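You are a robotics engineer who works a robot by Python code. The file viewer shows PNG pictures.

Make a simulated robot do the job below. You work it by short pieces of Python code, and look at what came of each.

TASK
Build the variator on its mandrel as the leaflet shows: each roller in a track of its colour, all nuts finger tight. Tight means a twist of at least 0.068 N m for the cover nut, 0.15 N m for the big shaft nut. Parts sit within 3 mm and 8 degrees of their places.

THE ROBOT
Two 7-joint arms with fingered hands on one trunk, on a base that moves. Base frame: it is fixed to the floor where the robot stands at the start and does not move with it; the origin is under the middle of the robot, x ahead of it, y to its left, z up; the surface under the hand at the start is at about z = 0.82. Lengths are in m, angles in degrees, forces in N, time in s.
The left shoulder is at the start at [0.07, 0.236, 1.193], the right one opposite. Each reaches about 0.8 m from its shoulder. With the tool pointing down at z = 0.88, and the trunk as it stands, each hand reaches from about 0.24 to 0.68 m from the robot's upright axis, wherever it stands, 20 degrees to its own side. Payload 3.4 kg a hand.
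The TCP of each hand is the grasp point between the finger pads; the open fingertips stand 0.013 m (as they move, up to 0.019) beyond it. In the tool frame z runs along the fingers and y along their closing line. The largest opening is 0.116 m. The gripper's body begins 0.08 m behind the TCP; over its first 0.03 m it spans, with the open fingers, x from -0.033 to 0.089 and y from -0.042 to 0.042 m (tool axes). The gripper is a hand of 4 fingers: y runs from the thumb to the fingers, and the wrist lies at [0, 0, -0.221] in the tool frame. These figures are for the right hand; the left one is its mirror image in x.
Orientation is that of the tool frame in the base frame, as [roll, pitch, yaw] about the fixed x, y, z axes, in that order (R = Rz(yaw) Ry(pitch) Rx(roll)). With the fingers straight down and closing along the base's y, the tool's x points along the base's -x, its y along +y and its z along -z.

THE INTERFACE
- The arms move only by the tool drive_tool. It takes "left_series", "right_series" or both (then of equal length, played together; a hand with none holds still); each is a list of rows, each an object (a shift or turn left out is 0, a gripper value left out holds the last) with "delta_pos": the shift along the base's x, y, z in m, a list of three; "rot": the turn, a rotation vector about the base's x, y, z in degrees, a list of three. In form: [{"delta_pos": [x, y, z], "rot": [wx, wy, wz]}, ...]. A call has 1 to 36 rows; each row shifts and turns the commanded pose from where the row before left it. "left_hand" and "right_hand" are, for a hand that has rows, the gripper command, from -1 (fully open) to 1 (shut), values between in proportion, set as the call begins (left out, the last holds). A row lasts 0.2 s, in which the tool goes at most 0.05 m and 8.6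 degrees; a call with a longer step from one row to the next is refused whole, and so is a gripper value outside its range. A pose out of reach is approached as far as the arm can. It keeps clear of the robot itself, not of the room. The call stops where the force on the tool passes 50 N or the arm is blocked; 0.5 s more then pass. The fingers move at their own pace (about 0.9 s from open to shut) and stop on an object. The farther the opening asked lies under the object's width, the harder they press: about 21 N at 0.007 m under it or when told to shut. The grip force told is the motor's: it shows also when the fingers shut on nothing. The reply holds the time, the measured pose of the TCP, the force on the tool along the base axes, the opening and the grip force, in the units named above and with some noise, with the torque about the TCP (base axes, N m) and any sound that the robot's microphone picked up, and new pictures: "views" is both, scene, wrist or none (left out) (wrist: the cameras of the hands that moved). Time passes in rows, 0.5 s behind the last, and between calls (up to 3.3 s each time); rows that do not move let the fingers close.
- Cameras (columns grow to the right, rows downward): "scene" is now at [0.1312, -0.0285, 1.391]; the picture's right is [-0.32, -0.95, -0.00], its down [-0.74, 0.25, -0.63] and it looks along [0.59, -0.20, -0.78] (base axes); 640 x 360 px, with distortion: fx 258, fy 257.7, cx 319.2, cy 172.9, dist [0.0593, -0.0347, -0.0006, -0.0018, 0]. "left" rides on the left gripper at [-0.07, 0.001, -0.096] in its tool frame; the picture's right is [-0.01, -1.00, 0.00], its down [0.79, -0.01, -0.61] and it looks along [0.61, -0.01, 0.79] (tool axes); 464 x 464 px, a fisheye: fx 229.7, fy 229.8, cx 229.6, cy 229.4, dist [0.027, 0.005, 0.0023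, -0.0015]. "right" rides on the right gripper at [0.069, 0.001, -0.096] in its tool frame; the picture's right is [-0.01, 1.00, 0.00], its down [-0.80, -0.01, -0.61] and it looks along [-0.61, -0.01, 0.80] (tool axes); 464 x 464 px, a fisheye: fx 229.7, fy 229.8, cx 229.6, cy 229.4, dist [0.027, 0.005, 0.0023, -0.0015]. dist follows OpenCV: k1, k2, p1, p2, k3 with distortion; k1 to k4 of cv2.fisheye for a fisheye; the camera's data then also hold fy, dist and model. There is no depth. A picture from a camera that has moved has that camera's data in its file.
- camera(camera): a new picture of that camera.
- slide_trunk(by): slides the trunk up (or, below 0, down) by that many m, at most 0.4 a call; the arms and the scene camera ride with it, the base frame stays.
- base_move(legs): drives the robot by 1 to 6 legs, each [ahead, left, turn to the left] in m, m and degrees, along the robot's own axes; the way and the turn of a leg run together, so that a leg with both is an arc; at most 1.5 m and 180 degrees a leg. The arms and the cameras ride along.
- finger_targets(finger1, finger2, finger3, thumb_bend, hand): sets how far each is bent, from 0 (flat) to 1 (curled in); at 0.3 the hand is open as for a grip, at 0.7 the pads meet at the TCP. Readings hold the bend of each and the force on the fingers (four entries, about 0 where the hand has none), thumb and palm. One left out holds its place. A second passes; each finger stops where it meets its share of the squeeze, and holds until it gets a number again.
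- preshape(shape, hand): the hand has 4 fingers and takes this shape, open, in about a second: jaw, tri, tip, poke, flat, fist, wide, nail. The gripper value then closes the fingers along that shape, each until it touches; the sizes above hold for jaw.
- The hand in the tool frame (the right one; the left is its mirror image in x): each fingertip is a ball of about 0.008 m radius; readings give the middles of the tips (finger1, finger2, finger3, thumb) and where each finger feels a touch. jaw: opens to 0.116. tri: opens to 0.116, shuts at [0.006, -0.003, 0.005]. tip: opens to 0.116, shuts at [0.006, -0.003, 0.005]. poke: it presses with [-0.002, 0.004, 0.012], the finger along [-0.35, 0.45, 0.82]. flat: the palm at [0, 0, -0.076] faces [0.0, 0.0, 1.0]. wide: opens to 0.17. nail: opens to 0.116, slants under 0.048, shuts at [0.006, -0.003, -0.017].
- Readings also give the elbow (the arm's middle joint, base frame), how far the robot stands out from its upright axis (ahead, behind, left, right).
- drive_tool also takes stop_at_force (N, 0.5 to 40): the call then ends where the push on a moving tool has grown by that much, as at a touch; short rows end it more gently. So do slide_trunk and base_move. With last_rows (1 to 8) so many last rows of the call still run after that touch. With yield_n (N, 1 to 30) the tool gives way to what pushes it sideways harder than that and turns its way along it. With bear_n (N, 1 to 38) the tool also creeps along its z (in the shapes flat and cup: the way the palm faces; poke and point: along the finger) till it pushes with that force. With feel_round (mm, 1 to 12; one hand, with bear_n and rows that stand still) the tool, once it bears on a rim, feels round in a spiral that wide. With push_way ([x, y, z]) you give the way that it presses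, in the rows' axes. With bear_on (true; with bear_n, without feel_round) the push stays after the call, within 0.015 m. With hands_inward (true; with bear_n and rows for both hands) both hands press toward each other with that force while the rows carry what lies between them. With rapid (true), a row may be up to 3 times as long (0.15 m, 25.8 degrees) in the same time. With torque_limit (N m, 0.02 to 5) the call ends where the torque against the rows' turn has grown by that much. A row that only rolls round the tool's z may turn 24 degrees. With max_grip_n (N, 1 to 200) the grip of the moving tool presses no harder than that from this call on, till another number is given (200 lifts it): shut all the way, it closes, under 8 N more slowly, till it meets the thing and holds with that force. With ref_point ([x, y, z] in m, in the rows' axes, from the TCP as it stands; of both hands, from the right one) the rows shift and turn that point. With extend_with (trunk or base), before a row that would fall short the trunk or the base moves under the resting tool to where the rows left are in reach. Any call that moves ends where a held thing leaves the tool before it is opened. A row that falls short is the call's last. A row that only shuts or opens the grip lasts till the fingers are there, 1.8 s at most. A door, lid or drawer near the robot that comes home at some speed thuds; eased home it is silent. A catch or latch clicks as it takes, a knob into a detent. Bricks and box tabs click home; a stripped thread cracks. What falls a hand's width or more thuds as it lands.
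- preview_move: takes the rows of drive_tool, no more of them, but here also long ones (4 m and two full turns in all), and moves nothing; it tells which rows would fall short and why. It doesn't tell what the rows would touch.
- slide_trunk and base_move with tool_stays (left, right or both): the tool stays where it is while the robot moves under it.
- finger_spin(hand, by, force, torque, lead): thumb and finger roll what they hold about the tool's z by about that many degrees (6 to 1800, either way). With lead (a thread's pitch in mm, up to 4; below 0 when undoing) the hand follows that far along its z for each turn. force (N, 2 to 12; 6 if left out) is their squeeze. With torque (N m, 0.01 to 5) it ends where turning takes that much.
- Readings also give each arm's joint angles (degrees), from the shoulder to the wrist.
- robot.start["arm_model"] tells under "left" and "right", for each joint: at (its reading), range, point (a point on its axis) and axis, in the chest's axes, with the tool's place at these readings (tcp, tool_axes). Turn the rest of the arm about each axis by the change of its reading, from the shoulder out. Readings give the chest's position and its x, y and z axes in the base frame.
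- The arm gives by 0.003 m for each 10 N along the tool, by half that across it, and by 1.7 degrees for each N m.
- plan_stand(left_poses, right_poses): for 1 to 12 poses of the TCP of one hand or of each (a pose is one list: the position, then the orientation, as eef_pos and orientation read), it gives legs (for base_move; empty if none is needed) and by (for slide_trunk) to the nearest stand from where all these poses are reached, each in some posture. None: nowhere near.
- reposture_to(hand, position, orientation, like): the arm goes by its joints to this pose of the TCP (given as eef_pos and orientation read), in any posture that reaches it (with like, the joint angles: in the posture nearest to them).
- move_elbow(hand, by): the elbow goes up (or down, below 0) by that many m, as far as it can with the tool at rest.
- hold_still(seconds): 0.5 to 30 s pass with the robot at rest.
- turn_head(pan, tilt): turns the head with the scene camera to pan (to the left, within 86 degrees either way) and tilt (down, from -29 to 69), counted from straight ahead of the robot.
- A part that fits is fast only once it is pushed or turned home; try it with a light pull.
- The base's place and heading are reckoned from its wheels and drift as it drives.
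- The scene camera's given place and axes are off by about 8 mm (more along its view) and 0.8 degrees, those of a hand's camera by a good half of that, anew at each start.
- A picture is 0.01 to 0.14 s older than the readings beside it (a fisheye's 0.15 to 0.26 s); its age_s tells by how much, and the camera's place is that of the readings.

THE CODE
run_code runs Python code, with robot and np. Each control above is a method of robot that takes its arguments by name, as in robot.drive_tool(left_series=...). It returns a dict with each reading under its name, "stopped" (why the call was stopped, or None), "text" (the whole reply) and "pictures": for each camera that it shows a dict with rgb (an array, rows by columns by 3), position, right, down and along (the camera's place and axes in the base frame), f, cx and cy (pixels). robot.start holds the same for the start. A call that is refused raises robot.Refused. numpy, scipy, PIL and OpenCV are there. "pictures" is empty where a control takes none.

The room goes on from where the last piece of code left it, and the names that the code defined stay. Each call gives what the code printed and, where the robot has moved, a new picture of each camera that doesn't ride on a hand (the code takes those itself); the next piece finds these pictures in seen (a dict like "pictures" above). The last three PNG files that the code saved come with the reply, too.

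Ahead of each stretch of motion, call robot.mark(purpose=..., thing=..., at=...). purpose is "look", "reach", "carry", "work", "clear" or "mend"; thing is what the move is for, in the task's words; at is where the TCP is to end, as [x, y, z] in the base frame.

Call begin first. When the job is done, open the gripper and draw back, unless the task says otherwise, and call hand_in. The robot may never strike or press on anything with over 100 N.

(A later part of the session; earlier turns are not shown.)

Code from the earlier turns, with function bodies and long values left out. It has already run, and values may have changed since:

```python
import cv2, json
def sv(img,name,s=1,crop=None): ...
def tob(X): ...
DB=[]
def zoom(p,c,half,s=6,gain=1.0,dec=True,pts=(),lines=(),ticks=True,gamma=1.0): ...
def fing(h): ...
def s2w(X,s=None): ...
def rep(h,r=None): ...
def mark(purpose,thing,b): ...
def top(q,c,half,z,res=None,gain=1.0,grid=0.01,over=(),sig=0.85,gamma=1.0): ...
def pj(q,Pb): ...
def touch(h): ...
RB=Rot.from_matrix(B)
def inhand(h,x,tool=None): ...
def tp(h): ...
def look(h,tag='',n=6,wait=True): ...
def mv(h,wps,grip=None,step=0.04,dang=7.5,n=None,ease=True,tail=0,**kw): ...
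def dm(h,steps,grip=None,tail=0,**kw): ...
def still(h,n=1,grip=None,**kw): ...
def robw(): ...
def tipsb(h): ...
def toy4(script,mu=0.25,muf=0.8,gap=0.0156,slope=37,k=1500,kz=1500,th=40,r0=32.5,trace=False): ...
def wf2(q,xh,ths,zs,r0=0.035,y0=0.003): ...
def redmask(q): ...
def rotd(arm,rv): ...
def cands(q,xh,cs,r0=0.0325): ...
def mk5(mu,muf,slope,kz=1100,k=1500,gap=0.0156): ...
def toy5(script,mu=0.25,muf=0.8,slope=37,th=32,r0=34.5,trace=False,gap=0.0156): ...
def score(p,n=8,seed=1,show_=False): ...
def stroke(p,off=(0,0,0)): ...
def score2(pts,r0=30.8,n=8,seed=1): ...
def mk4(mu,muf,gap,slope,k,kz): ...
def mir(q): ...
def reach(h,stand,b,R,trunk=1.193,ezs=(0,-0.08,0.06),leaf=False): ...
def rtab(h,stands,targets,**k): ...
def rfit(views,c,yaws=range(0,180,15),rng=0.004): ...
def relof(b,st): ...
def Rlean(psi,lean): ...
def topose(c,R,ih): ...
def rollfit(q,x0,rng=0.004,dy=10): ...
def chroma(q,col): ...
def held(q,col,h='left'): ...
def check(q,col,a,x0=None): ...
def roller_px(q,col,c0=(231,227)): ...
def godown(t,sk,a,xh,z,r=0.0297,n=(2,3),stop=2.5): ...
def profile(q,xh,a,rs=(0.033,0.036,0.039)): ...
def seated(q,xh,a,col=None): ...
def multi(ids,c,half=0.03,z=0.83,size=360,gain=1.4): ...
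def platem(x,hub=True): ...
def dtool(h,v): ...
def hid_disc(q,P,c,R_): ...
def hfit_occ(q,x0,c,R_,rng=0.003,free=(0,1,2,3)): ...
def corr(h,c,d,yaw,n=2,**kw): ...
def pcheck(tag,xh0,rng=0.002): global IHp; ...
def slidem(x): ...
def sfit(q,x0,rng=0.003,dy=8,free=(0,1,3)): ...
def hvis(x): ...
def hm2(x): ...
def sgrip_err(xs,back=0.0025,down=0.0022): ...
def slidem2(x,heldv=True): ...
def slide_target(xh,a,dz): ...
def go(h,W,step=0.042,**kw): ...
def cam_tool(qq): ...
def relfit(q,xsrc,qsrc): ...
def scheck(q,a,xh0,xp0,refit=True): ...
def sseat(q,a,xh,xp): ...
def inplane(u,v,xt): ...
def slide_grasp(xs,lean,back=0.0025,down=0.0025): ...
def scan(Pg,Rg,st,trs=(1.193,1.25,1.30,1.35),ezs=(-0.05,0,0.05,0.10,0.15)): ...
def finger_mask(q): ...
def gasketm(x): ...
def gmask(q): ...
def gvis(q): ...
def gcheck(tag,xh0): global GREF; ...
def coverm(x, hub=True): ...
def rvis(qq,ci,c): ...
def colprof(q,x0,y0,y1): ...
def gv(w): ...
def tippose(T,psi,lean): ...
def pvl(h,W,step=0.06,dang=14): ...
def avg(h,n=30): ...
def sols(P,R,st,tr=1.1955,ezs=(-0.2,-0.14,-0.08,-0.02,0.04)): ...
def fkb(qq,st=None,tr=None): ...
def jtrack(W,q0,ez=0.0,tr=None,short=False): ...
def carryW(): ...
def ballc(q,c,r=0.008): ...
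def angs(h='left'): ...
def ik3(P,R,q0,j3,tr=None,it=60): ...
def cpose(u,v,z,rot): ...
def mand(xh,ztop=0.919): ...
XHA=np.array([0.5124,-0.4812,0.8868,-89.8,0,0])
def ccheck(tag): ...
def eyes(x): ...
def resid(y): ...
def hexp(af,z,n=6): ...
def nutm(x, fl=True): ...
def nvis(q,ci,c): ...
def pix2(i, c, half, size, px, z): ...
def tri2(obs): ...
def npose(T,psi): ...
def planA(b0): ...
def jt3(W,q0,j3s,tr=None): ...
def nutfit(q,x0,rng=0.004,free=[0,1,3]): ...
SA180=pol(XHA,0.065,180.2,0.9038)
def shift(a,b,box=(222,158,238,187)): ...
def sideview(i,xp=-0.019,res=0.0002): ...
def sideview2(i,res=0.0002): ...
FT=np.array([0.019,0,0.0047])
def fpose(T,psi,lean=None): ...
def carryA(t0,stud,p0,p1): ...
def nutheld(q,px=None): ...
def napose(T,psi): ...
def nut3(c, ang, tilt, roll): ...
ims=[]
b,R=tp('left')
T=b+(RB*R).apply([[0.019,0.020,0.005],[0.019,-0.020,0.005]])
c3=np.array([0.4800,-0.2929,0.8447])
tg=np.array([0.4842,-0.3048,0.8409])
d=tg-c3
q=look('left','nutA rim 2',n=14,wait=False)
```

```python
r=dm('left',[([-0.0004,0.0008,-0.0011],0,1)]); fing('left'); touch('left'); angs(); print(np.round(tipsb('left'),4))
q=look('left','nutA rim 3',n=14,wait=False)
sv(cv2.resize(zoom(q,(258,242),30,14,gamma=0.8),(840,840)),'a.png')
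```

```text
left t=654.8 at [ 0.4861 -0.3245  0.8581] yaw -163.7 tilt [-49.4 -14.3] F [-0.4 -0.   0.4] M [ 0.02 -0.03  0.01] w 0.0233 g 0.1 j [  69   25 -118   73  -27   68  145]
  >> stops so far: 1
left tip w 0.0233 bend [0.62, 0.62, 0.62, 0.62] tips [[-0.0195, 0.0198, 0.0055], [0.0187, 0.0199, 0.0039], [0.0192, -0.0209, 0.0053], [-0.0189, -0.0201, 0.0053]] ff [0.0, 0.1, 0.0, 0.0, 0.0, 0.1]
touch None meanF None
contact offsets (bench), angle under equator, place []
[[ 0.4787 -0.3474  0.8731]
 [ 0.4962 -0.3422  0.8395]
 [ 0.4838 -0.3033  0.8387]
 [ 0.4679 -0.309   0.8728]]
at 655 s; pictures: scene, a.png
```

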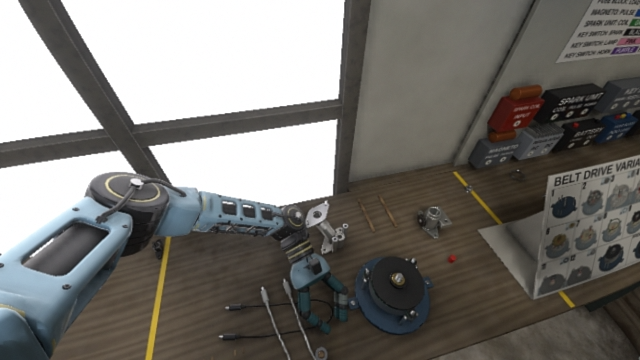

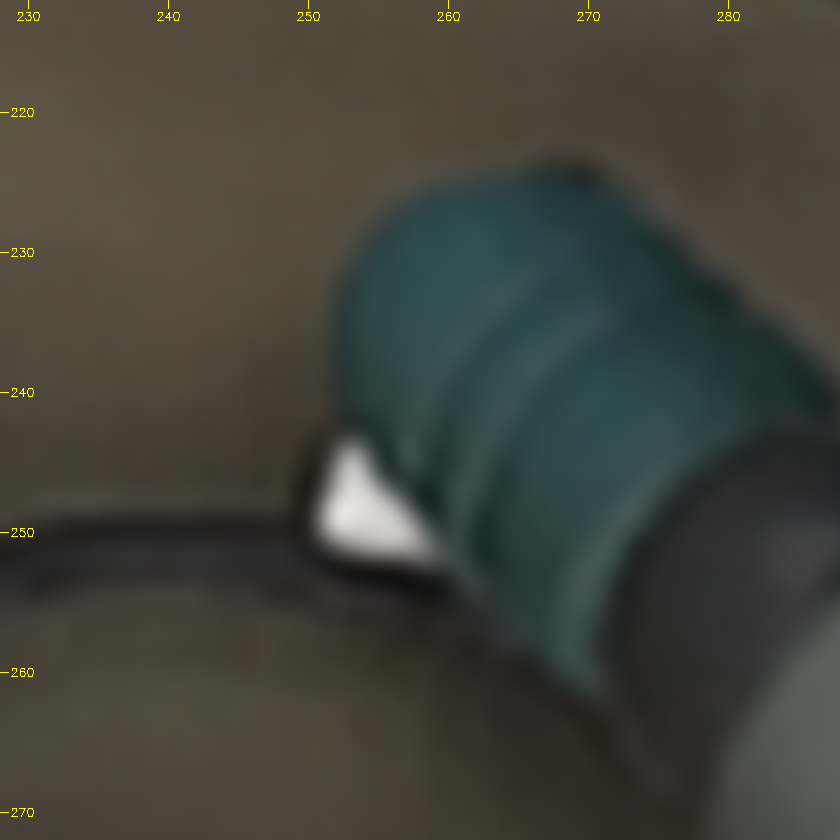

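```python
for p in DB[-5:]:
    st=p['st']; print(p['tag'],np.round(tob(s2w(st['left_eef_pos'])),4),st['left_joint angles'],st['left_finger forces'],np.round(tob(p['position']),4))
print(shift(DB[-3],DB[-2],(215,246,248,262)),shift(DB[-2],DB[-1],(215,246,248,262)))
```

```text
nutA tipped? [ 0.4759 -0.2996  0.8481] [68.3, 29.1, -119.8, 77.4, -28.1, 65.5, 143.2] [0.0, 0.0, 0.0, 0.0, 0.0, 0.1] [ 0.5259 -0.2747  0.9532]
nutA side 2 [ 0.4824 -0.3128  0.8645] [70.2, 28.0, -119.0, 77.2, -27.4, 66.6, 145.3] [0.0, 0.1, 0.0, 0.0, 0.0, 0.1] [ 0.5328 -0.288   0.969 ]
nutA rim [ 0.4863 -0.3257  0.86  ] [69.4, 25.3, -118.3, 73.4, -26.8, 67.7, 145.2] [0.1, 0.0, 0.0, 0.0, 0.0, 0.0] [ 0.5374 -0.2999  0.9653]
nutA rim 2 [ 0.4871 -0.3251  0.8595] [69.1, 25.1, -118.3, 72.9, -26.8, 67.9, 145.0] [0.0, 0.0, 0.0, 0.1, 0.0, 0.1] [ 0.5376 -0.2997  0.9644]
nutA rim 3 [ 0.4861 -0.3243  0.8583] [69.1, 25.1, -118.3, 73.1, -26.8, 67.7, 145.0] [0.0, 0.1, 0.0, 0.0, 0.0, 0.1] [ 0.5372 -0.2988  0.9634]
((np.float64(0.5), np.float64(-1.5)), np.float32(3.4749722)) ((np.float64(-0.625), np.float64(0.125)), np.float32(1.7529557))
at 655 s; pictures: none, as the robot has not moved
```

```python
print(shift(DB[-3],DB[-2],(248,245,255,254)),shift(DB[-2],DB[-1],(248,245,255,254)))
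print(shift(DB[-3],DB[-2],(225,185,275,215)),shift(DB[-2],DB[-1],(225,185,275,215)))
ims=[cv2.resize(zoom(p,(257,249),12,20,gamma=0.8),(480,480)) for p in DB[-3:]]
sv(np.hstack(ims),'a.png')
s=look('scene','nutA rim 3',n=12,wait=False); b,R=tp('left'); T=b+(RB*R).apply([[0.019,0.020,0.005],[0.019,-0.020,0.005]])
sv(cv2.resize(zoom(s,(322,325),24,16,gamma=0.8,lines=[pj(s,ballc(s,c)) for c in T]),(768,768)),'b.png')
```

```text
((np.float64(0.5), np.float64(-0.875)), np.float32(23.17693)) ((np.float64(-0.125), np.float64(0.0)), np.float32(2.5082722))
((np.float64(-0.5), np.float64(-1.25)), np.float32(2.1620243)) ((np.float64(0.0), np.float64(0.0)), np.float32(0.6347052))
at 655 s; pictures: a.png, b.png
```

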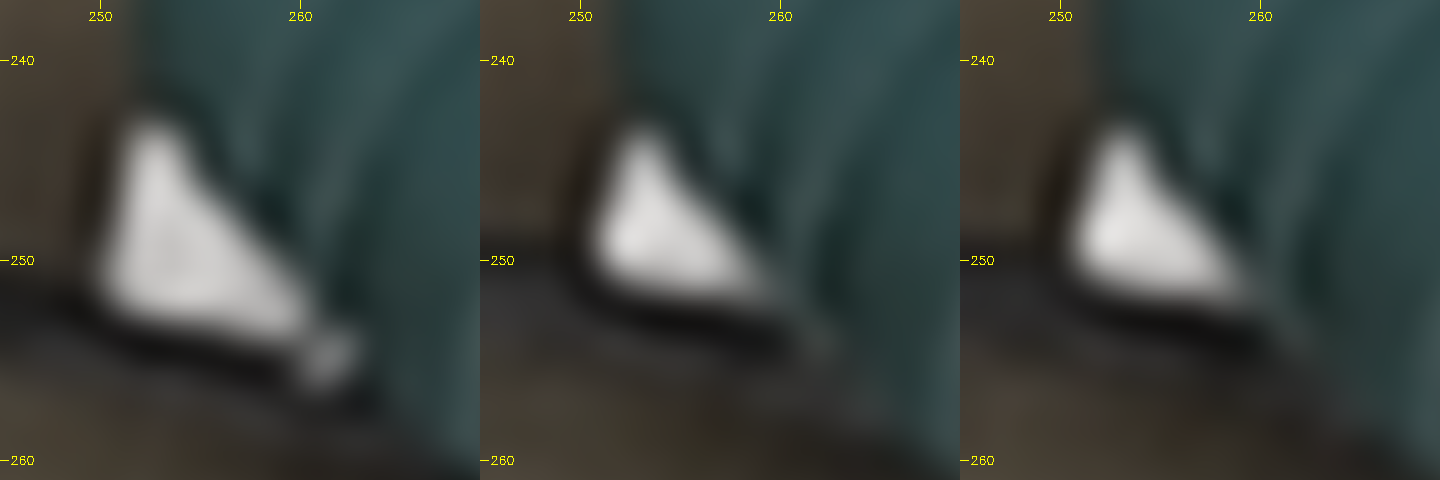

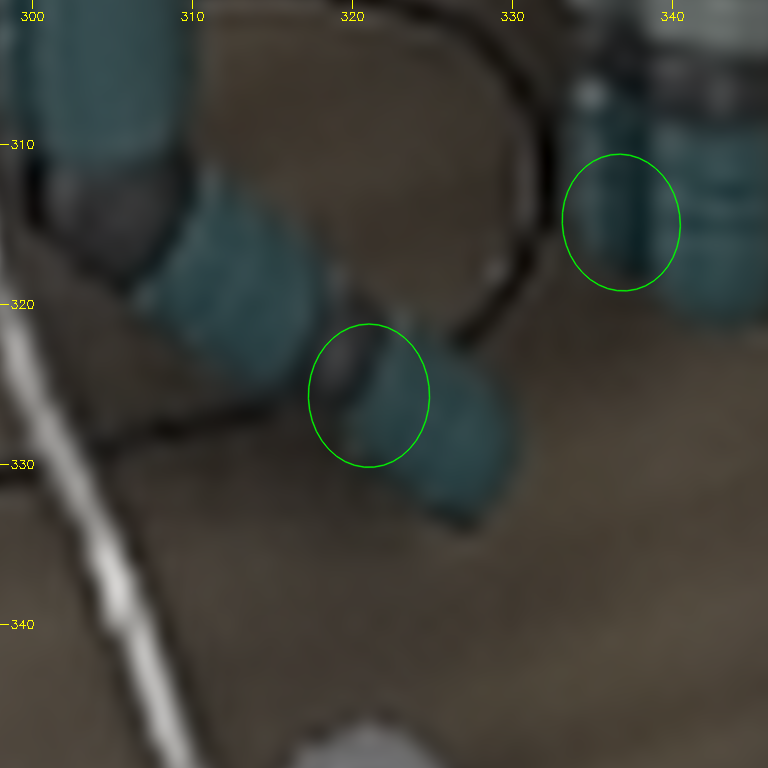

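```python
r=still('left',6,bear_n=1.5,push_way=[0,0,-1]); fing('left'); touch('left'); angs(); print(np.round(tipsb('left'),4))
q=look('left','nutA rim 4',n=14,wait=False); print(shift(DB[-3],q,(225,185,275,215)))
sv(cv2.resize(zoom(q,(258,242),30,14,gamma=0.8),(840,840)),'a.png')
```

```text
left t=656.3 at [ 0.4868 -0.3249  0.8566] yaw -163.6 tilt [-49.3 -14.4] F [ 0.1 -0.3  1.4] M [-0.02 -0.03  0.  ] w 0.0233 g 0.1 j [  69   25 -118   72  -27   68  145]
  >> stops so far: 1
left tip w 0.0233 bend [0.62, 0.62, 0.62, 0.62] tips [[-0.0195, 0.0198, 0.0055], [0.0187, 0.0199, 0.0039], [0.0192, -0.0209, 0.0053], [-0.0189, -0.0201, 0.0053]] ff [0.0, 0.1, 0.7, 0.1, 0.0, 0.0]
touch [None, None, [0.0254, -0.0197, 0.0086], None] meanF [-0.15  0.05  0.15]
contact offsets (bench), angle under equator, place [([0.1, -1.2, -7.0], 80.4, [0.4846, -0.3049, 0.8301])]
[[ 0.4794 -0.3478  0.8715]
 [ 0.497  -0.3426  0.838 ]
 [ 0.4844 -0.3038  0.8371]
 [ 0.4685 -0.3094  0.8712]]
((np.float64(0.0), np.float64(-0.375)), np.float32(1.8095825))
at 656 s; pictures: scene, a.png
```

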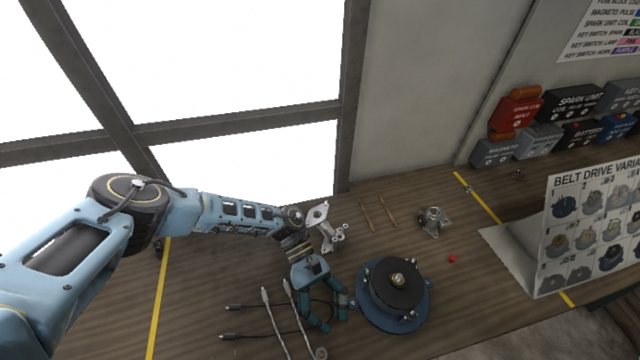

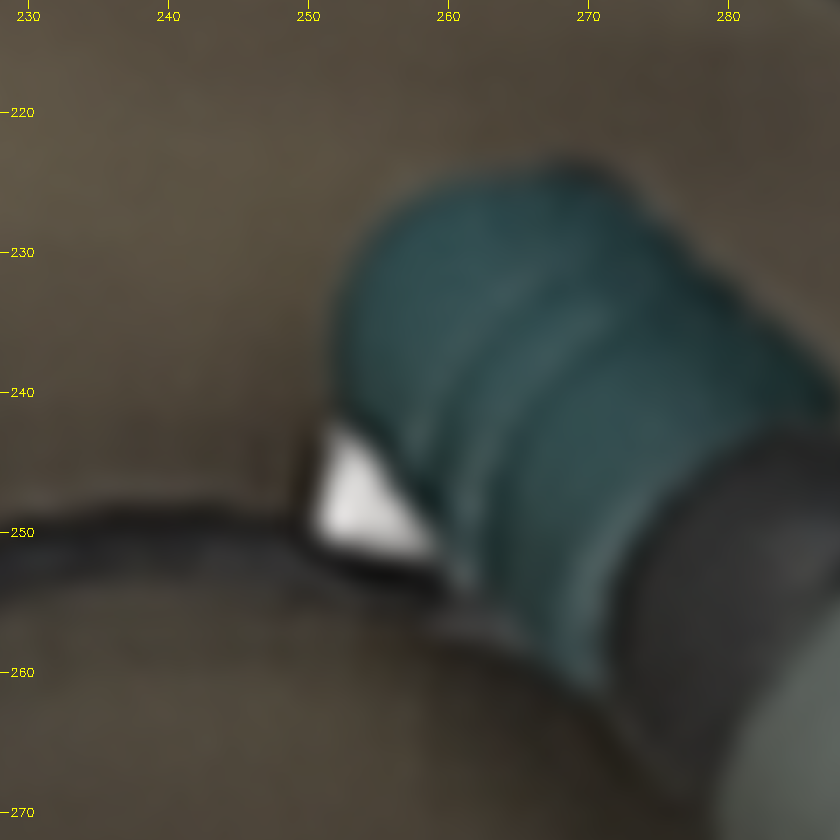

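```python
e=np.array([np.cos(np.radians(94)),np.sin(np.radians(94)),0])
pts=[(-1.0,17.4)]+[(16.8*np.sin(a),16.8*np.cos(a)) for a in np.radians(np.linspace(0,44,11))]+[(14.5,11.8),(17.5,12.2),(20.5,13.5)]
pts=np.array(pts)*1e-3; steps=[(e*d[0]+[0,0,d[1]],0,1) for d in np.diff(pts,axis=0)]
r=dm('left',steps); fing('left'); touch('left'); print(np.round(tipsb('left'),4))
q=look('left','nutA tipped 2',n=14)
sv(cv2.resize(zoom(q,(232,242),45,10,gamma=0.8),(900,900)),'a.png'); sv(top(q,[0.4845,-0.3],0.02,0.8289,grid=0.005),'b.png')
```

```text
left t=659.6 at [ 0.4853 -0.3035  0.8527] yaw -163.6 tilt [-49.3 -14.4] F [-0.1 -0.  -0.1] M [0.   0.02 0.  ] w 0.0237 g 0.1 j [  69   29 -119   76  -28   67  144]
  >> stops so far: 1
left tip w 0.0237 bend [0.62, 0.61, 0.62, 0.62] tips [[-0.0195, 0.0198, 0.0055], [0.0187, 0.0207, 0.0035], [0.019, -0.0205, 0.0032], [-0.0189, -0.0201, 0.0053]] ff [0.0, 0.0, 0.1, 0.0, 0.1, 0.1]
touch None meanF None
[[ 0.4779 -0.3264  0.8676]
 [ 0.496  -0.3218  0.8342]
 [ 0.4848 -0.2822  0.8343]
 [ 0.467  -0.288   0.8673]]
at 660 s; pictures: scene, a.png, b.png
```

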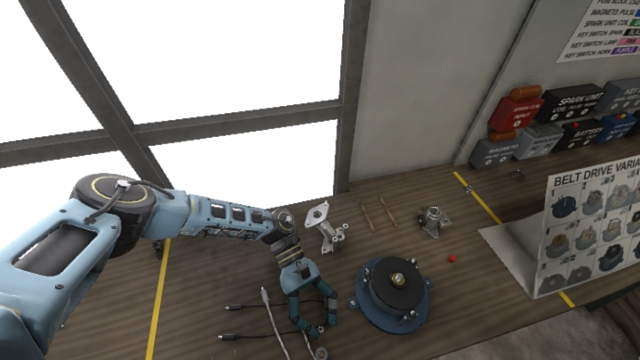

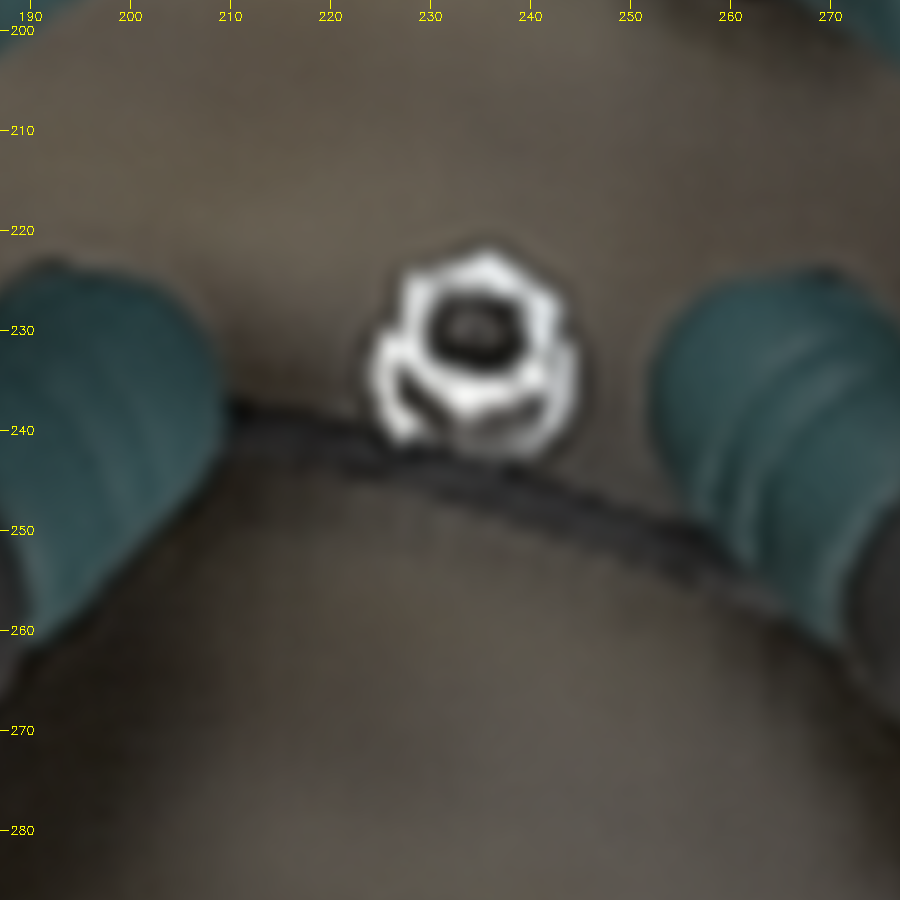

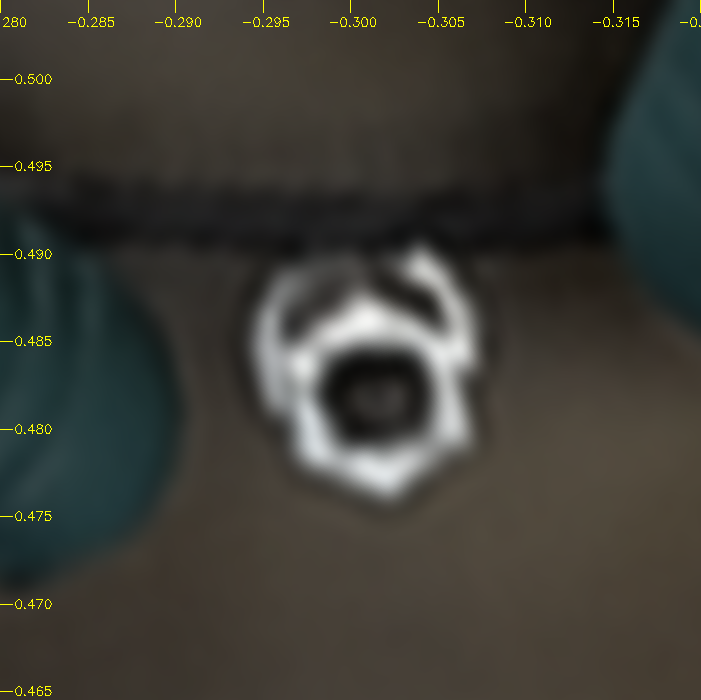

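```python
xn=nutfit(q,[0.482,-0.3013,0.8289,96,0,0],0.001)
b,R=tp('left'); tip=b+(RB*R).apply(FT); fw=np.array([np.cos(np.radians(196.4)),np.sin(np.radians(196.4)),0]); sd=np.array([-fw[1],fw[0],0])
rel=np.r_[xn[:2],tip[2]]-tip; print('nut ahead %.1f mm, to +y %.1f mm'%(rel@fw*1e3,rel@sd*1e3),tip)
r=dm('left',[(sd*(rel@sd)-fw*0.002+[0,0,0.8320-tip[2]],0,2),([0,0,0],0,1),(fw*0.009+sd*0.001,0,4)],grip=gv(0.005),stop_at_force=4.0); fing('left'); touch('left')
q=look('left','nutA shoved',n=14); fing('left'); touch('left'); print(np.round(tipsb('left'),4))
sv(cv2.resize(zoom(q,(232,235),45,10,gamma=0.8),(900,900)),'a.png'); sv(top(q,[0.4785,-0.3],0.02,0.8289,grid=0.005),'b.png')
```

```text
fit [0.4819, -0.3014, 0.8289, 96.7649, 0.0, 0.0] n 55 med px 0.26 sd [0.13, 0.18, 4.25]
nut ahead 6.8 mm, to +y -2.4 mm [ 0.4891 -0.3019  0.8334]
left t=661.9 at [ 0.478  -0.3037  0.8511] yaw -163.6 tilt [-49.3 -14.4] F [ 0.6  0.2 -0.4] M [ 0.   -0.01  0.  ] w 0.0044 g 0.1 j [  68   28 -119   77  -28   66  144]
  >> stops so far: 1
left tip w 0.0044 bend [0.69, 0.69, 0.69, 0.69] tips [[-0.0194, 0.0104, 0.0052], [0.0192, 0.0105, 0.0041], [0.0192, -0.0104, 0.0042], [-0.0196, -0.011, 0.0053]] ff [0.0, 0.0, 0.1, 0.0, 0.0, 0.1]
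touch None meanF None
left tip w 0.004 bend [0.69, 0.68, 0.69, 0.69] tips [[-0.0194, 0.0104, 0.0052], [0.0201, 0.0097, 0.0049], [0.0192, -0.0104, 0.0042], [-0.0196, -0.011, 0.0053]] ff [0.0, 0.0, 0.0, 0.0, 0.1, 0.0]
touch None meanF [ 0.35 -0.18  0.47]
[[ 0.4679 -0.3172  0.8655]
 [ 0.4847 -0.3114  0.8302]
 [ 0.4792 -0.2921  0.8314]
 [ 0.4617 -0.2968  0.8657]]
at 662 s; pictures: scene, a.png, b.png
```

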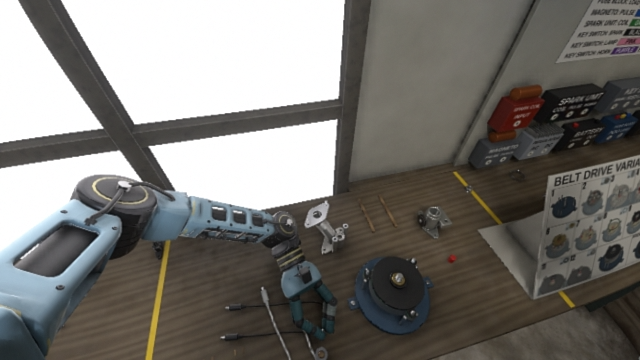

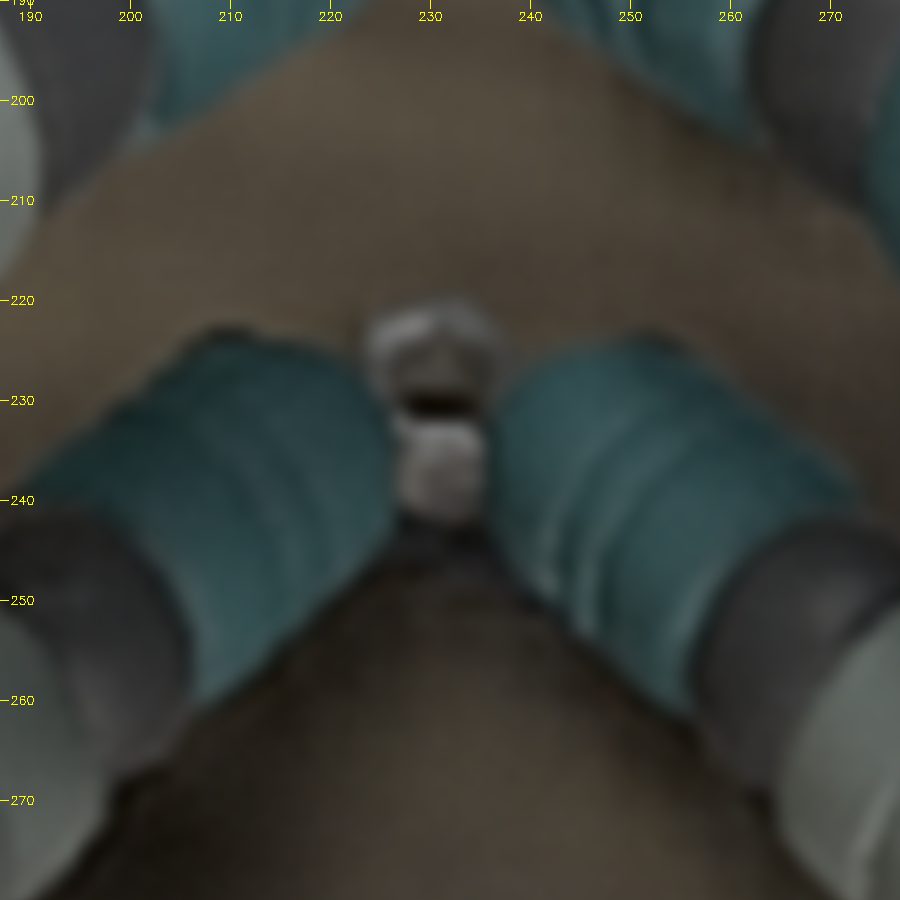

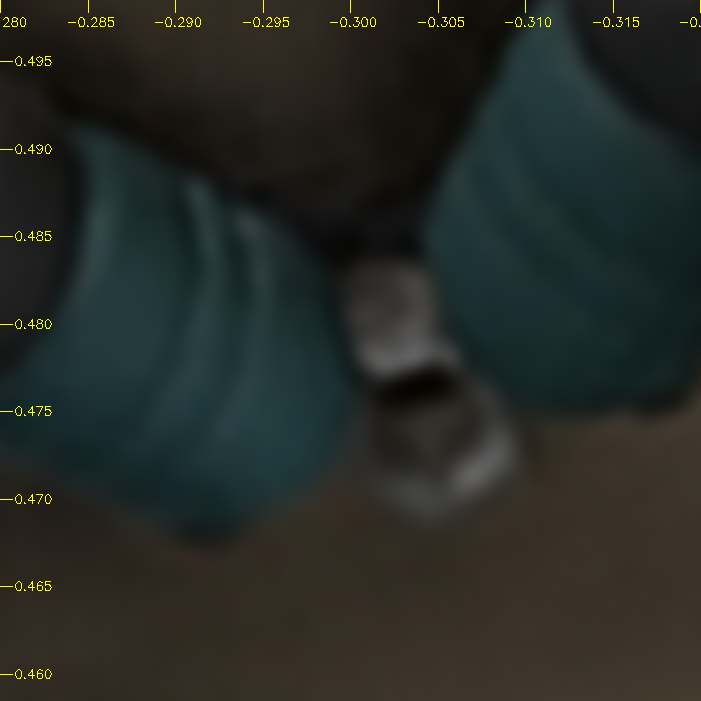

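```python
r=dm('left',[(-fw*0.010,0,4),([0,0,0.005],0,1)],stop_at_force=4.0)
q=look('left','nutA cable back',n=14); fing('left'); touch('left'); print(np.round(tipsb('left'),4))
sv(cv2.resize(zoom(q,(232,240),60,8,gamma=0.7),(900,900)),'a.png'); sv(top(q,[0.4825,-0.3],0.025,0.8221,grid=0.005,gamma=0.7),'b.png')
```

```text
left t=663.9 at [ 0.4872 -0.3006  0.8554] yaw -163.6 tilt [-49.3 -14.4] F [0.3 0.6 0. ] M [ 0.04 -0.02  0.01] w 0.0043 g 0.0 j [  69   29 -119   76  -28   68  144]
  >> stops so far: 1
left tip w 0.0043 bend [0.69, 0.69, 0.69, 0.69] tips [[-0.0194, 0.0104, 0.0052], [0.0201, 0.0097, 0.0049], [0.0192, -0.0104, 0.0042], [-0.0196, -0.011, 0.0053]] ff [0.0, 0.0, 0.0, 0.1, 0.0, 0.0]
touch None meanF [ 0.16  0.2  -0.22]
[[ 0.4777 -0.3148  0.8705]
 [ 0.4945 -0.3089  0.8352]
 [ 0.4891 -0.2896  0.8365]
 [ 0.4715 -0.2943  0.8708]]
at 664 s; pictures: scene, a.png, b.png
```

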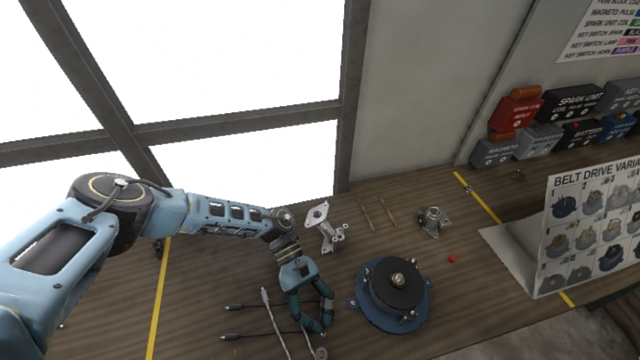

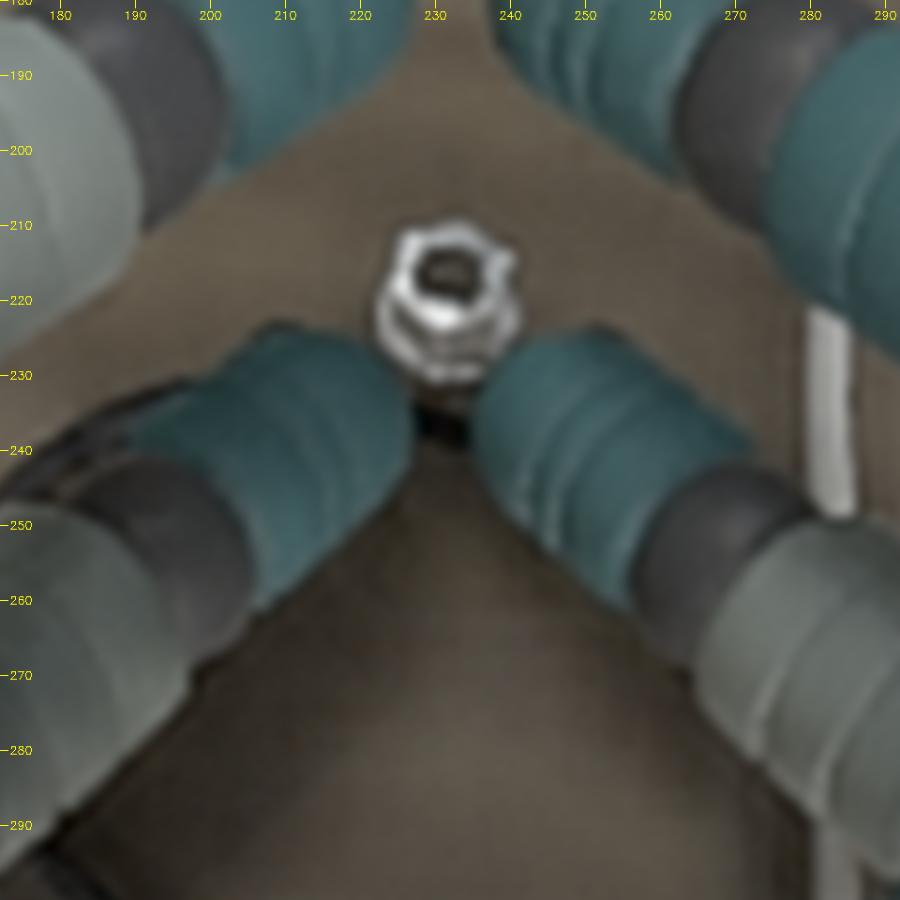

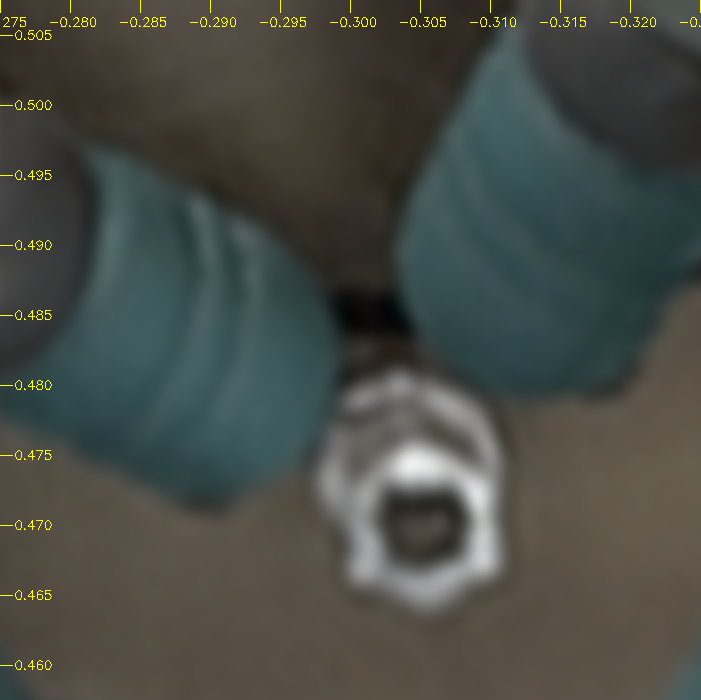

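```python
xn=nutfit(q,[0.4738,-0.3042,0.8289,93,0,0],0.0015)
mark('mend','cover nut',fpose([xn[0],xn[1],0.8286],190)[0])
W=[fpose([xn[0]+0.006,xn[1]+0.001,0.8385],193),fpose([xn[0],xn[1],0.8365],190),fpose([xn[0],xn[1],0.8305],190)]
r=still('left',1,grip=gv(0.017))
r=mv('left',W,n=5,stop_at_force=4.0)
r=still('left',6,bear_n=2.0,push_way=[0,0,-1]); fing('left'); touch('left'); angs()
q=look('left','nutA lean down 2',n=14,wait=False)
xn=nutfit(q,xn,0.002); b,R=tp('left'); tip=b+(RB*R).apply(FT); print('tip',np.round(tip,4),'nut-tip mm',np.round((xn[:2]-tip[:2])*1e3,2),'in tool',np.round(inhand('left',xn)[0],4))
sv(cv2.resize(zoom(q,(232,238),50,9,lines=[pj(q,c) for c in nutm(xn,False)],gamma=0.7),(900,900)),'a.png')
```

```text
fit [0.4736, -0.3042, 0.8289, 93.7681, 0.0, 0.0] n 56 med px 0.18 sd [0.13, 0.12, 3.89]
left t=665.2 at [ 0.4875 -0.301   0.8555] yaw -163.6 tilt [-49.3 -14.4] F [ 0.1 -0.6 -0.5] M [0.01 0.03 0.02] w 0.0162 g 0.0 j [  69   29 -119   76  -28   68  144]
  >> stops so far: 1
left t=666.8 at [ 0.4696 -0.3049  0.8496] yaw -170.0 tilt [-50.7  -8.9] F [ 0.1 -0.4  0.3] M [0.   0.03 0.  ] w 0.0161 g 0.0 j [  68   24 -120   73  -29   70  142]
  >> stops so far: 1
left t=668.2 at [ 0.4687 -0.3063  0.8475] yaw -170.1 tilt [-50.8  -8.9] F [ 0.2 -1.   1.5] M [ 0.   -0.01  0.  ] w 0.0161 g 0.0 j [  68   24 -120   73  -30   70  142]
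  >> stops so far: 1
left tip w 0.0161 bend [0.64, 0.64, 0.64, 0.65] tips [[-0.0187, 0.0169, 0.0051], [0.0187, 0.0159, 0.0052], [0.0192, -0.0162, 0.0044], [-0.0188, -0.0157, 0.0043]] ff [0.0, 1.0, 0.0, 0.1, 0.1, 0.0]
touch [None, [0.0231, 0.0183, 0.0142], None, None] meanF [ 0.2  -0.21  0.07]
contact offsets (bench), angle under equator, place [([-5.7, -3.4, -7.9], 49.9, [0.4692, -0.3248, 0.8205])]
fit [0.4744, -0.305, 0.8289, 91.7045, 0.0, 0.0] n 56 med px 0.23 sd [0.12, 0.12, 3.34]
tip [ 0.4727 -0.3056  0.8283] nut-tip mm [1.7  0.63] in tool [ 0.0193 -0.0003  0.0028]
at 668 s; pictures: scene, a.png
```

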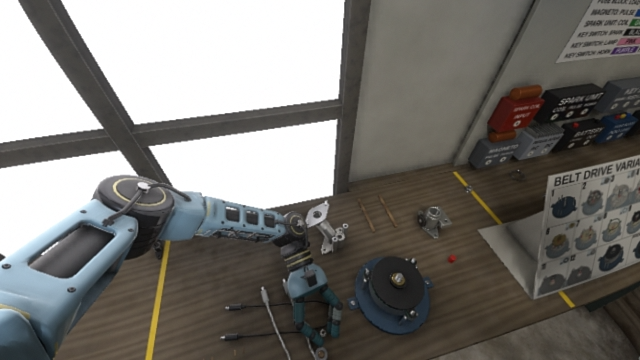

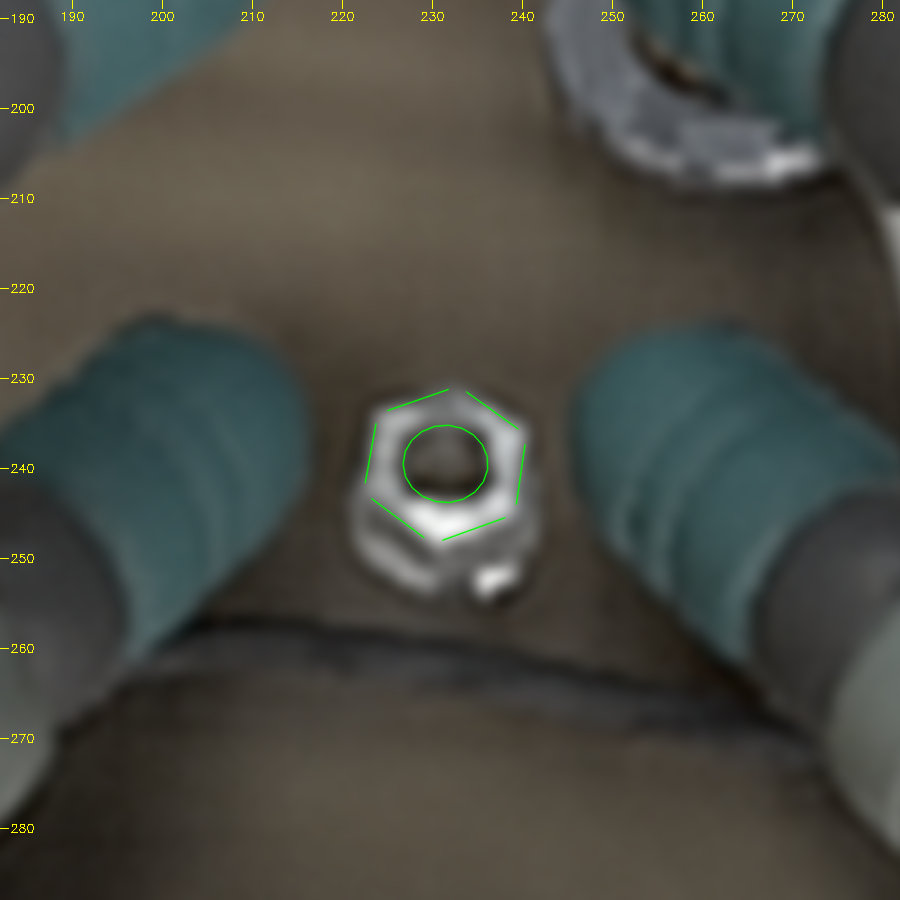

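```python
fw=np.array([np.cos(np.radians(190)),np.sin(np.radians(190)),0])
r=dm('left',[(-fw*0.0014,0,1)])
r=still('left',3,grip=gv(0.005),max_grip_n=200); fing('left'); touch('left'); angs()
qa=look('left','nutA lean pinched 2',n=14,wait=False)
mark('carry','cover nut',fpose(SA180+[0,0,0.008],205)[0])
r=dm('left',[([0,0,0.002],0,1),([0,-0.002,0.004],0,1)],tail=1); fing('left'); touch('left'); angs()
q=look('left','nutA lean lifted 2',n=14,wait=False); print(shift(qa,q,(224,228,238,254)))
sv(np.hstack([cv2.resize(zoom(p,(231,240),24,14,gamma=0.8),(600,600)) for p in (qa,q)]),'a.png')
```

```text
left t=669.1 at [ 0.4701 -0.3061  0.8475] yaw -170.1 tilt [-50.8  -8.9] F [-0.2  0.  -0.3] M [-0.06  0.    0.04] w 0.0161 g 0.0 j [  68   24 -120   72  -29   71  142]
  >> stops so far: 1
left t=670.1 at [ 0.4701 -0.3061  0.8475] yaw -170.1 tilt [-50.8  -8.9] F [-0.3 -0.5  0.6] M [0.01 0.   0.02] w 0.0044 g 0.1 j [  68   24 -120   72  -29   71  142]
  >> stops so far: 1
left tip w 0.0044 bend [0.68, 0.67, 0.67, 0.69] tips [[-0.0186, 0.0106, 0.0056], [0.0194, 0.0123, 0.005], [0.018, -0.0119, 0.0051], [-0.019, -0.0102, 0.005]] ff [0.1, 1.0, 1.2, 0.0, 0.1, 0.1]
touch [None, [0.0189, 0.005, 0.0047], [0.0195, -0.0053, 0.0061], None] meanF [0.1  0.15 0.03]
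contact offsets (bench), angle under equator, place [([-1.2, 7.2, 0.6], -4.6, [0.4749, -0.3103, 0.8284]), ([0.9, -6.5, -1.8], 15.2, [0.4721, -0.3003, 0.8273])]
left t=671.4 at [ 0.47   -0.308   0.8537] yaw -170.1 tilt [-50.8  -8.8] F [-0.1 -0.4 -0.4] M [-0.02  0.    0.01] w 0.0055 g 0.0 j [  69   24 -120   73  -29   71  143]
  >> stops so far: 1
left tip w 0.0055 bend [0.68, 0.68, 0.68, 0.68] tips [[-0.0186, 0.0106, 0.0056], [0.0187, 0.011, 0.0051], [0.0191, -0.0115, 0.0049], [-0.0184, -0.011, 0.0052]] ff [0.0, 2.2, 2.2, 0.0, 0.0, 0.1]
touch [None, [0.0206, 0.0052, 0.0045], [0.0197, -0.0054, 0.0059], None] meanF None
contact offsets (bench), angle under equator, place [([0.3, 6.0, -1.4], 13.6, [0.4758, -0.3123, 0.8332]), ([0.4, -6.1, -1.0], 9.1, [0.4723, -0.3021, 0.8334])]
((np.float64(-0.625), np.float64(0.375)), np.float32(25.096909))
at 671 s; pictures: scene, a.png
```

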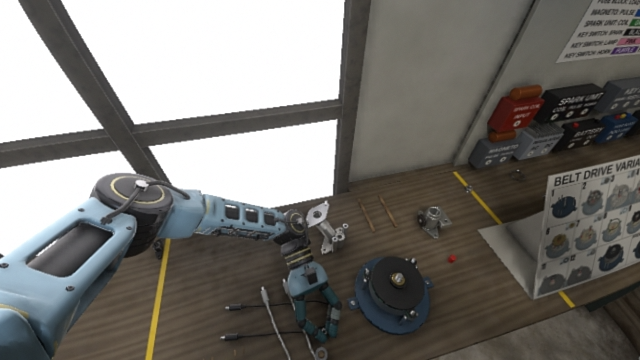

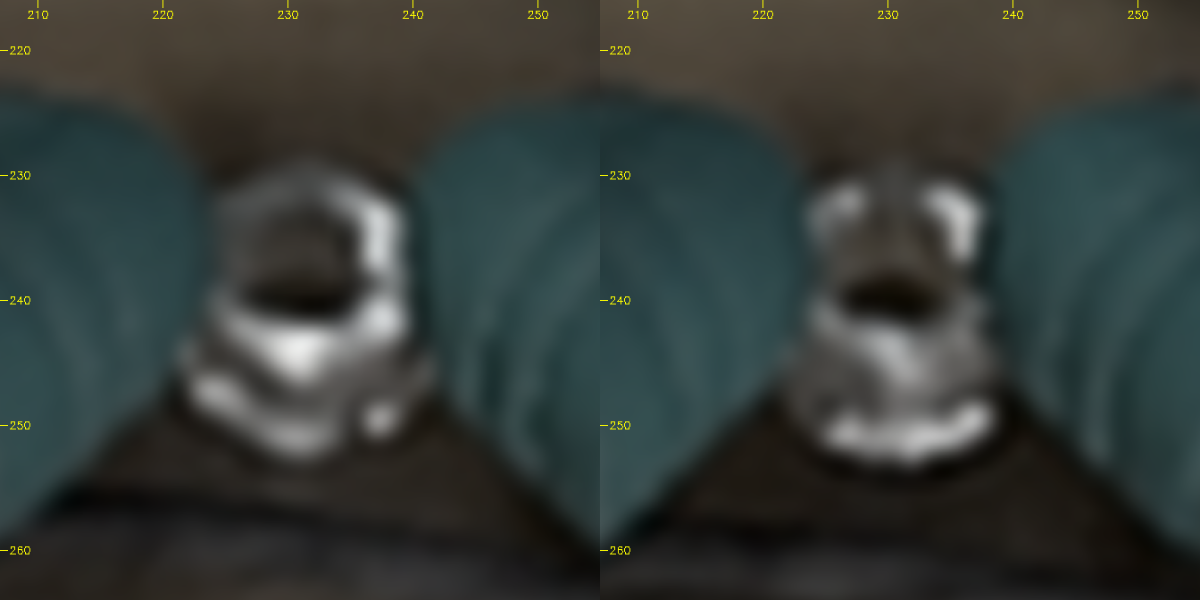

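```python
qb=q
r=dm('left',[([-0.003,-0.036,0.001],dtool('left',[0,0,0])*0+[0,0,3],4)]); fing('left'); touch('left'); angs()
q=look('left','nutA low carry',n=14,wait=False); print(shift(qb,q,(224,228,238,254)))
sv(np.hstack([cv2.resize(zoom(p,(231,240),24,14,gamma=0.8),(600,600)) for p in (qb,q)]),'a.png')
```

```text
left t=673.0 at [ 0.4671 -0.3437  0.8543] yaw -167.1 tilt [-50.3 -11.5] F [ 0.2 -0.3 -0.1] M [ 0.01  0.   -0.01] w 0.0054 g 0.0 j [  68   20 -118   70  -28   69  145]
  >> stops so far: 1
left tip w 0.0054 bend [0.68, 0.68, 0.68, 0.68] tips [[-0.0186, 0.0106, 0.0056], [0.0187, 0.011, 0.0051], [0.0191, -0.0115, 0.0049], [-0.0184, -0.011, 0.0052]] ff [0.0, 3.3, 3.2, 0.0, 0.0, 0.0]
touch [None, [0.0196, 0.0047, 0.0049], [0.0199, -0.0054, 0.0053], None] meanF None
contact offsets (bench), angle under equator, place [([-0.9, 6.3, -0.7], 6.5, [0.4722, -0.3473, 0.8345]), ([1.4, -5.9, -0.9], 8.4, [0.4697, -0.3375, 0.8341])]
((np.float64(0.375), np.float64(-0.125)), np.float32(21.770016))
at 673 s; pictures: scene, a.png
```

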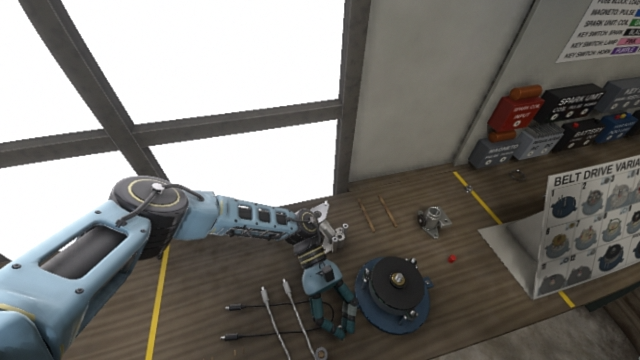

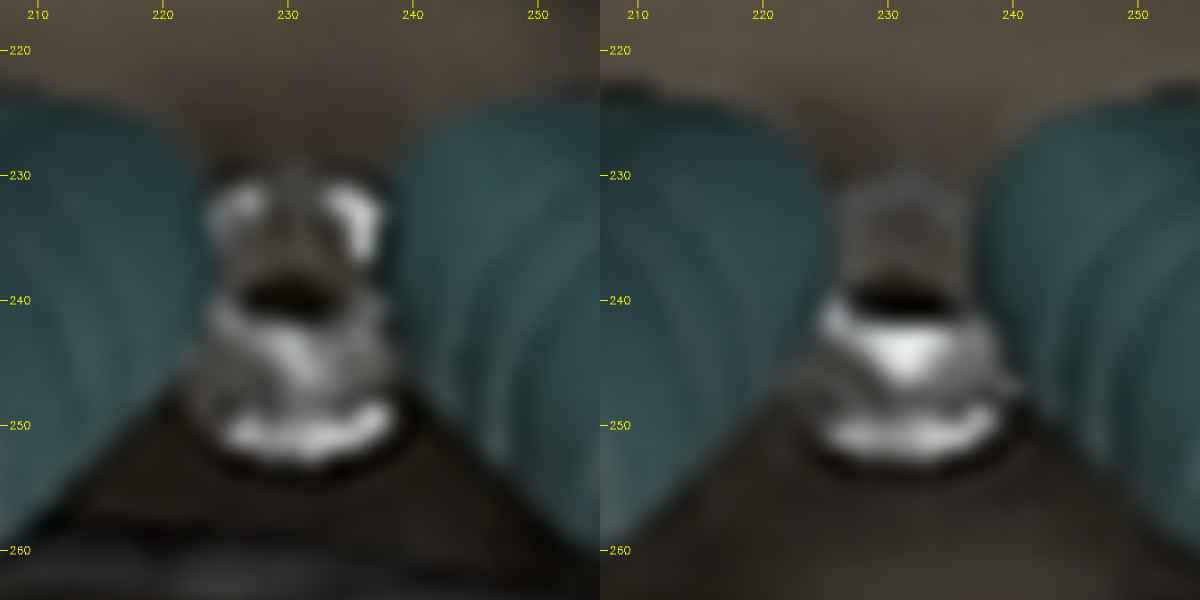

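```python
xnh=nutheld(q,(231.2,237.7)); print(xnh, np.round(inhand('left',xnh)[0],4)); NREF=(xnh,q); IHN=inhand('left',xnh)
W=[napose(T,p) for T,p in (([0.469,-0.352,0.862],195),([0.463,-0.385,0.90],198),([0.453,-0.44,0.93],201),(np.r_[SA180[:2],0.9038+0.0084+0.024],202))]
r=go('left',W,step=0.022)
if r is not None:
    fing('left'); angs()
    q=look('left','nutA over stud 2',n=16); print(shift(NREF[1],q,(224,238,238,254))); rep('left'); fing('left'); print(relfit(q,*NREF))
    sv(cv2.resize(zoom(q,(230,255),32,14,gamma=0.7,lines=[pj(q,c) for c in mand(XHA)+nutm(relfit(q,*NREF))]),(900,900)),'a.png'); sv(cv2.resize(zoom(q,(230,255),32,14,gamma=0.7),(900,900)),'b.png')
```

```text
[  0.4721  -0.3418   0.8349 -77.1533   0.       0.    ] [ 0.0188 -0.0002  0.0039]
preview left : every row is in reach
left t=675.7 at [ 0.4431 -0.4834  0.9548] yaw -158.0 tilt [-47.7 -19.3] F [-0.  -0.2  0.5] M [0.02 0.01 0.03] w 0.0053 g 0.0 j [  76    7 -111   70  -22   60  164]
  >> stops so far: 1
left tip w 0.0053 bend [0.68, 0.68, 0.68, 0.68] tips [[-0.0186, 0.0106, 0.0056], [0.0187, 0.011, 0.0051], [0.0191, -0.0115, 0.0049], [-0.0184, -0.011, 0.0052]] ff [0.0, 0.0, 0.0, 0.0, 0.0, 0.0]
contact offsets (bench), angle under equator, place []
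((np.float64(0.125), np.float64(0.5)), np.float32(39.062443))
left t=676.2 at [ 0.4434 -0.4836  0.9534] yaw -158.2 tilt [-47.9 -19.1] F [-0.1  0.2  0.3] M [-0.04  0.01  0.01] w 0.0053 g 0.0 j [  76    7 -111   70  -22   59  164]
left tip w 0.0053 bend [0.68, 0.68, 0.68, 0.68] tips [[-0.0186, 0.0106, 0.0056], [0.0187, 0.011, 0.0051], [0.0191, -0.0115, 0.0049], [-0.0184, -0.011, 0.0052]] ff [0.1, 0.0, 0.0, 0.0, 0.0, 0.0]
[  0.4476  -0.4816   0.9347 -68.1882   0.1529   0.1729]
at 676 s; pictures: scene, a.png, b.png
```

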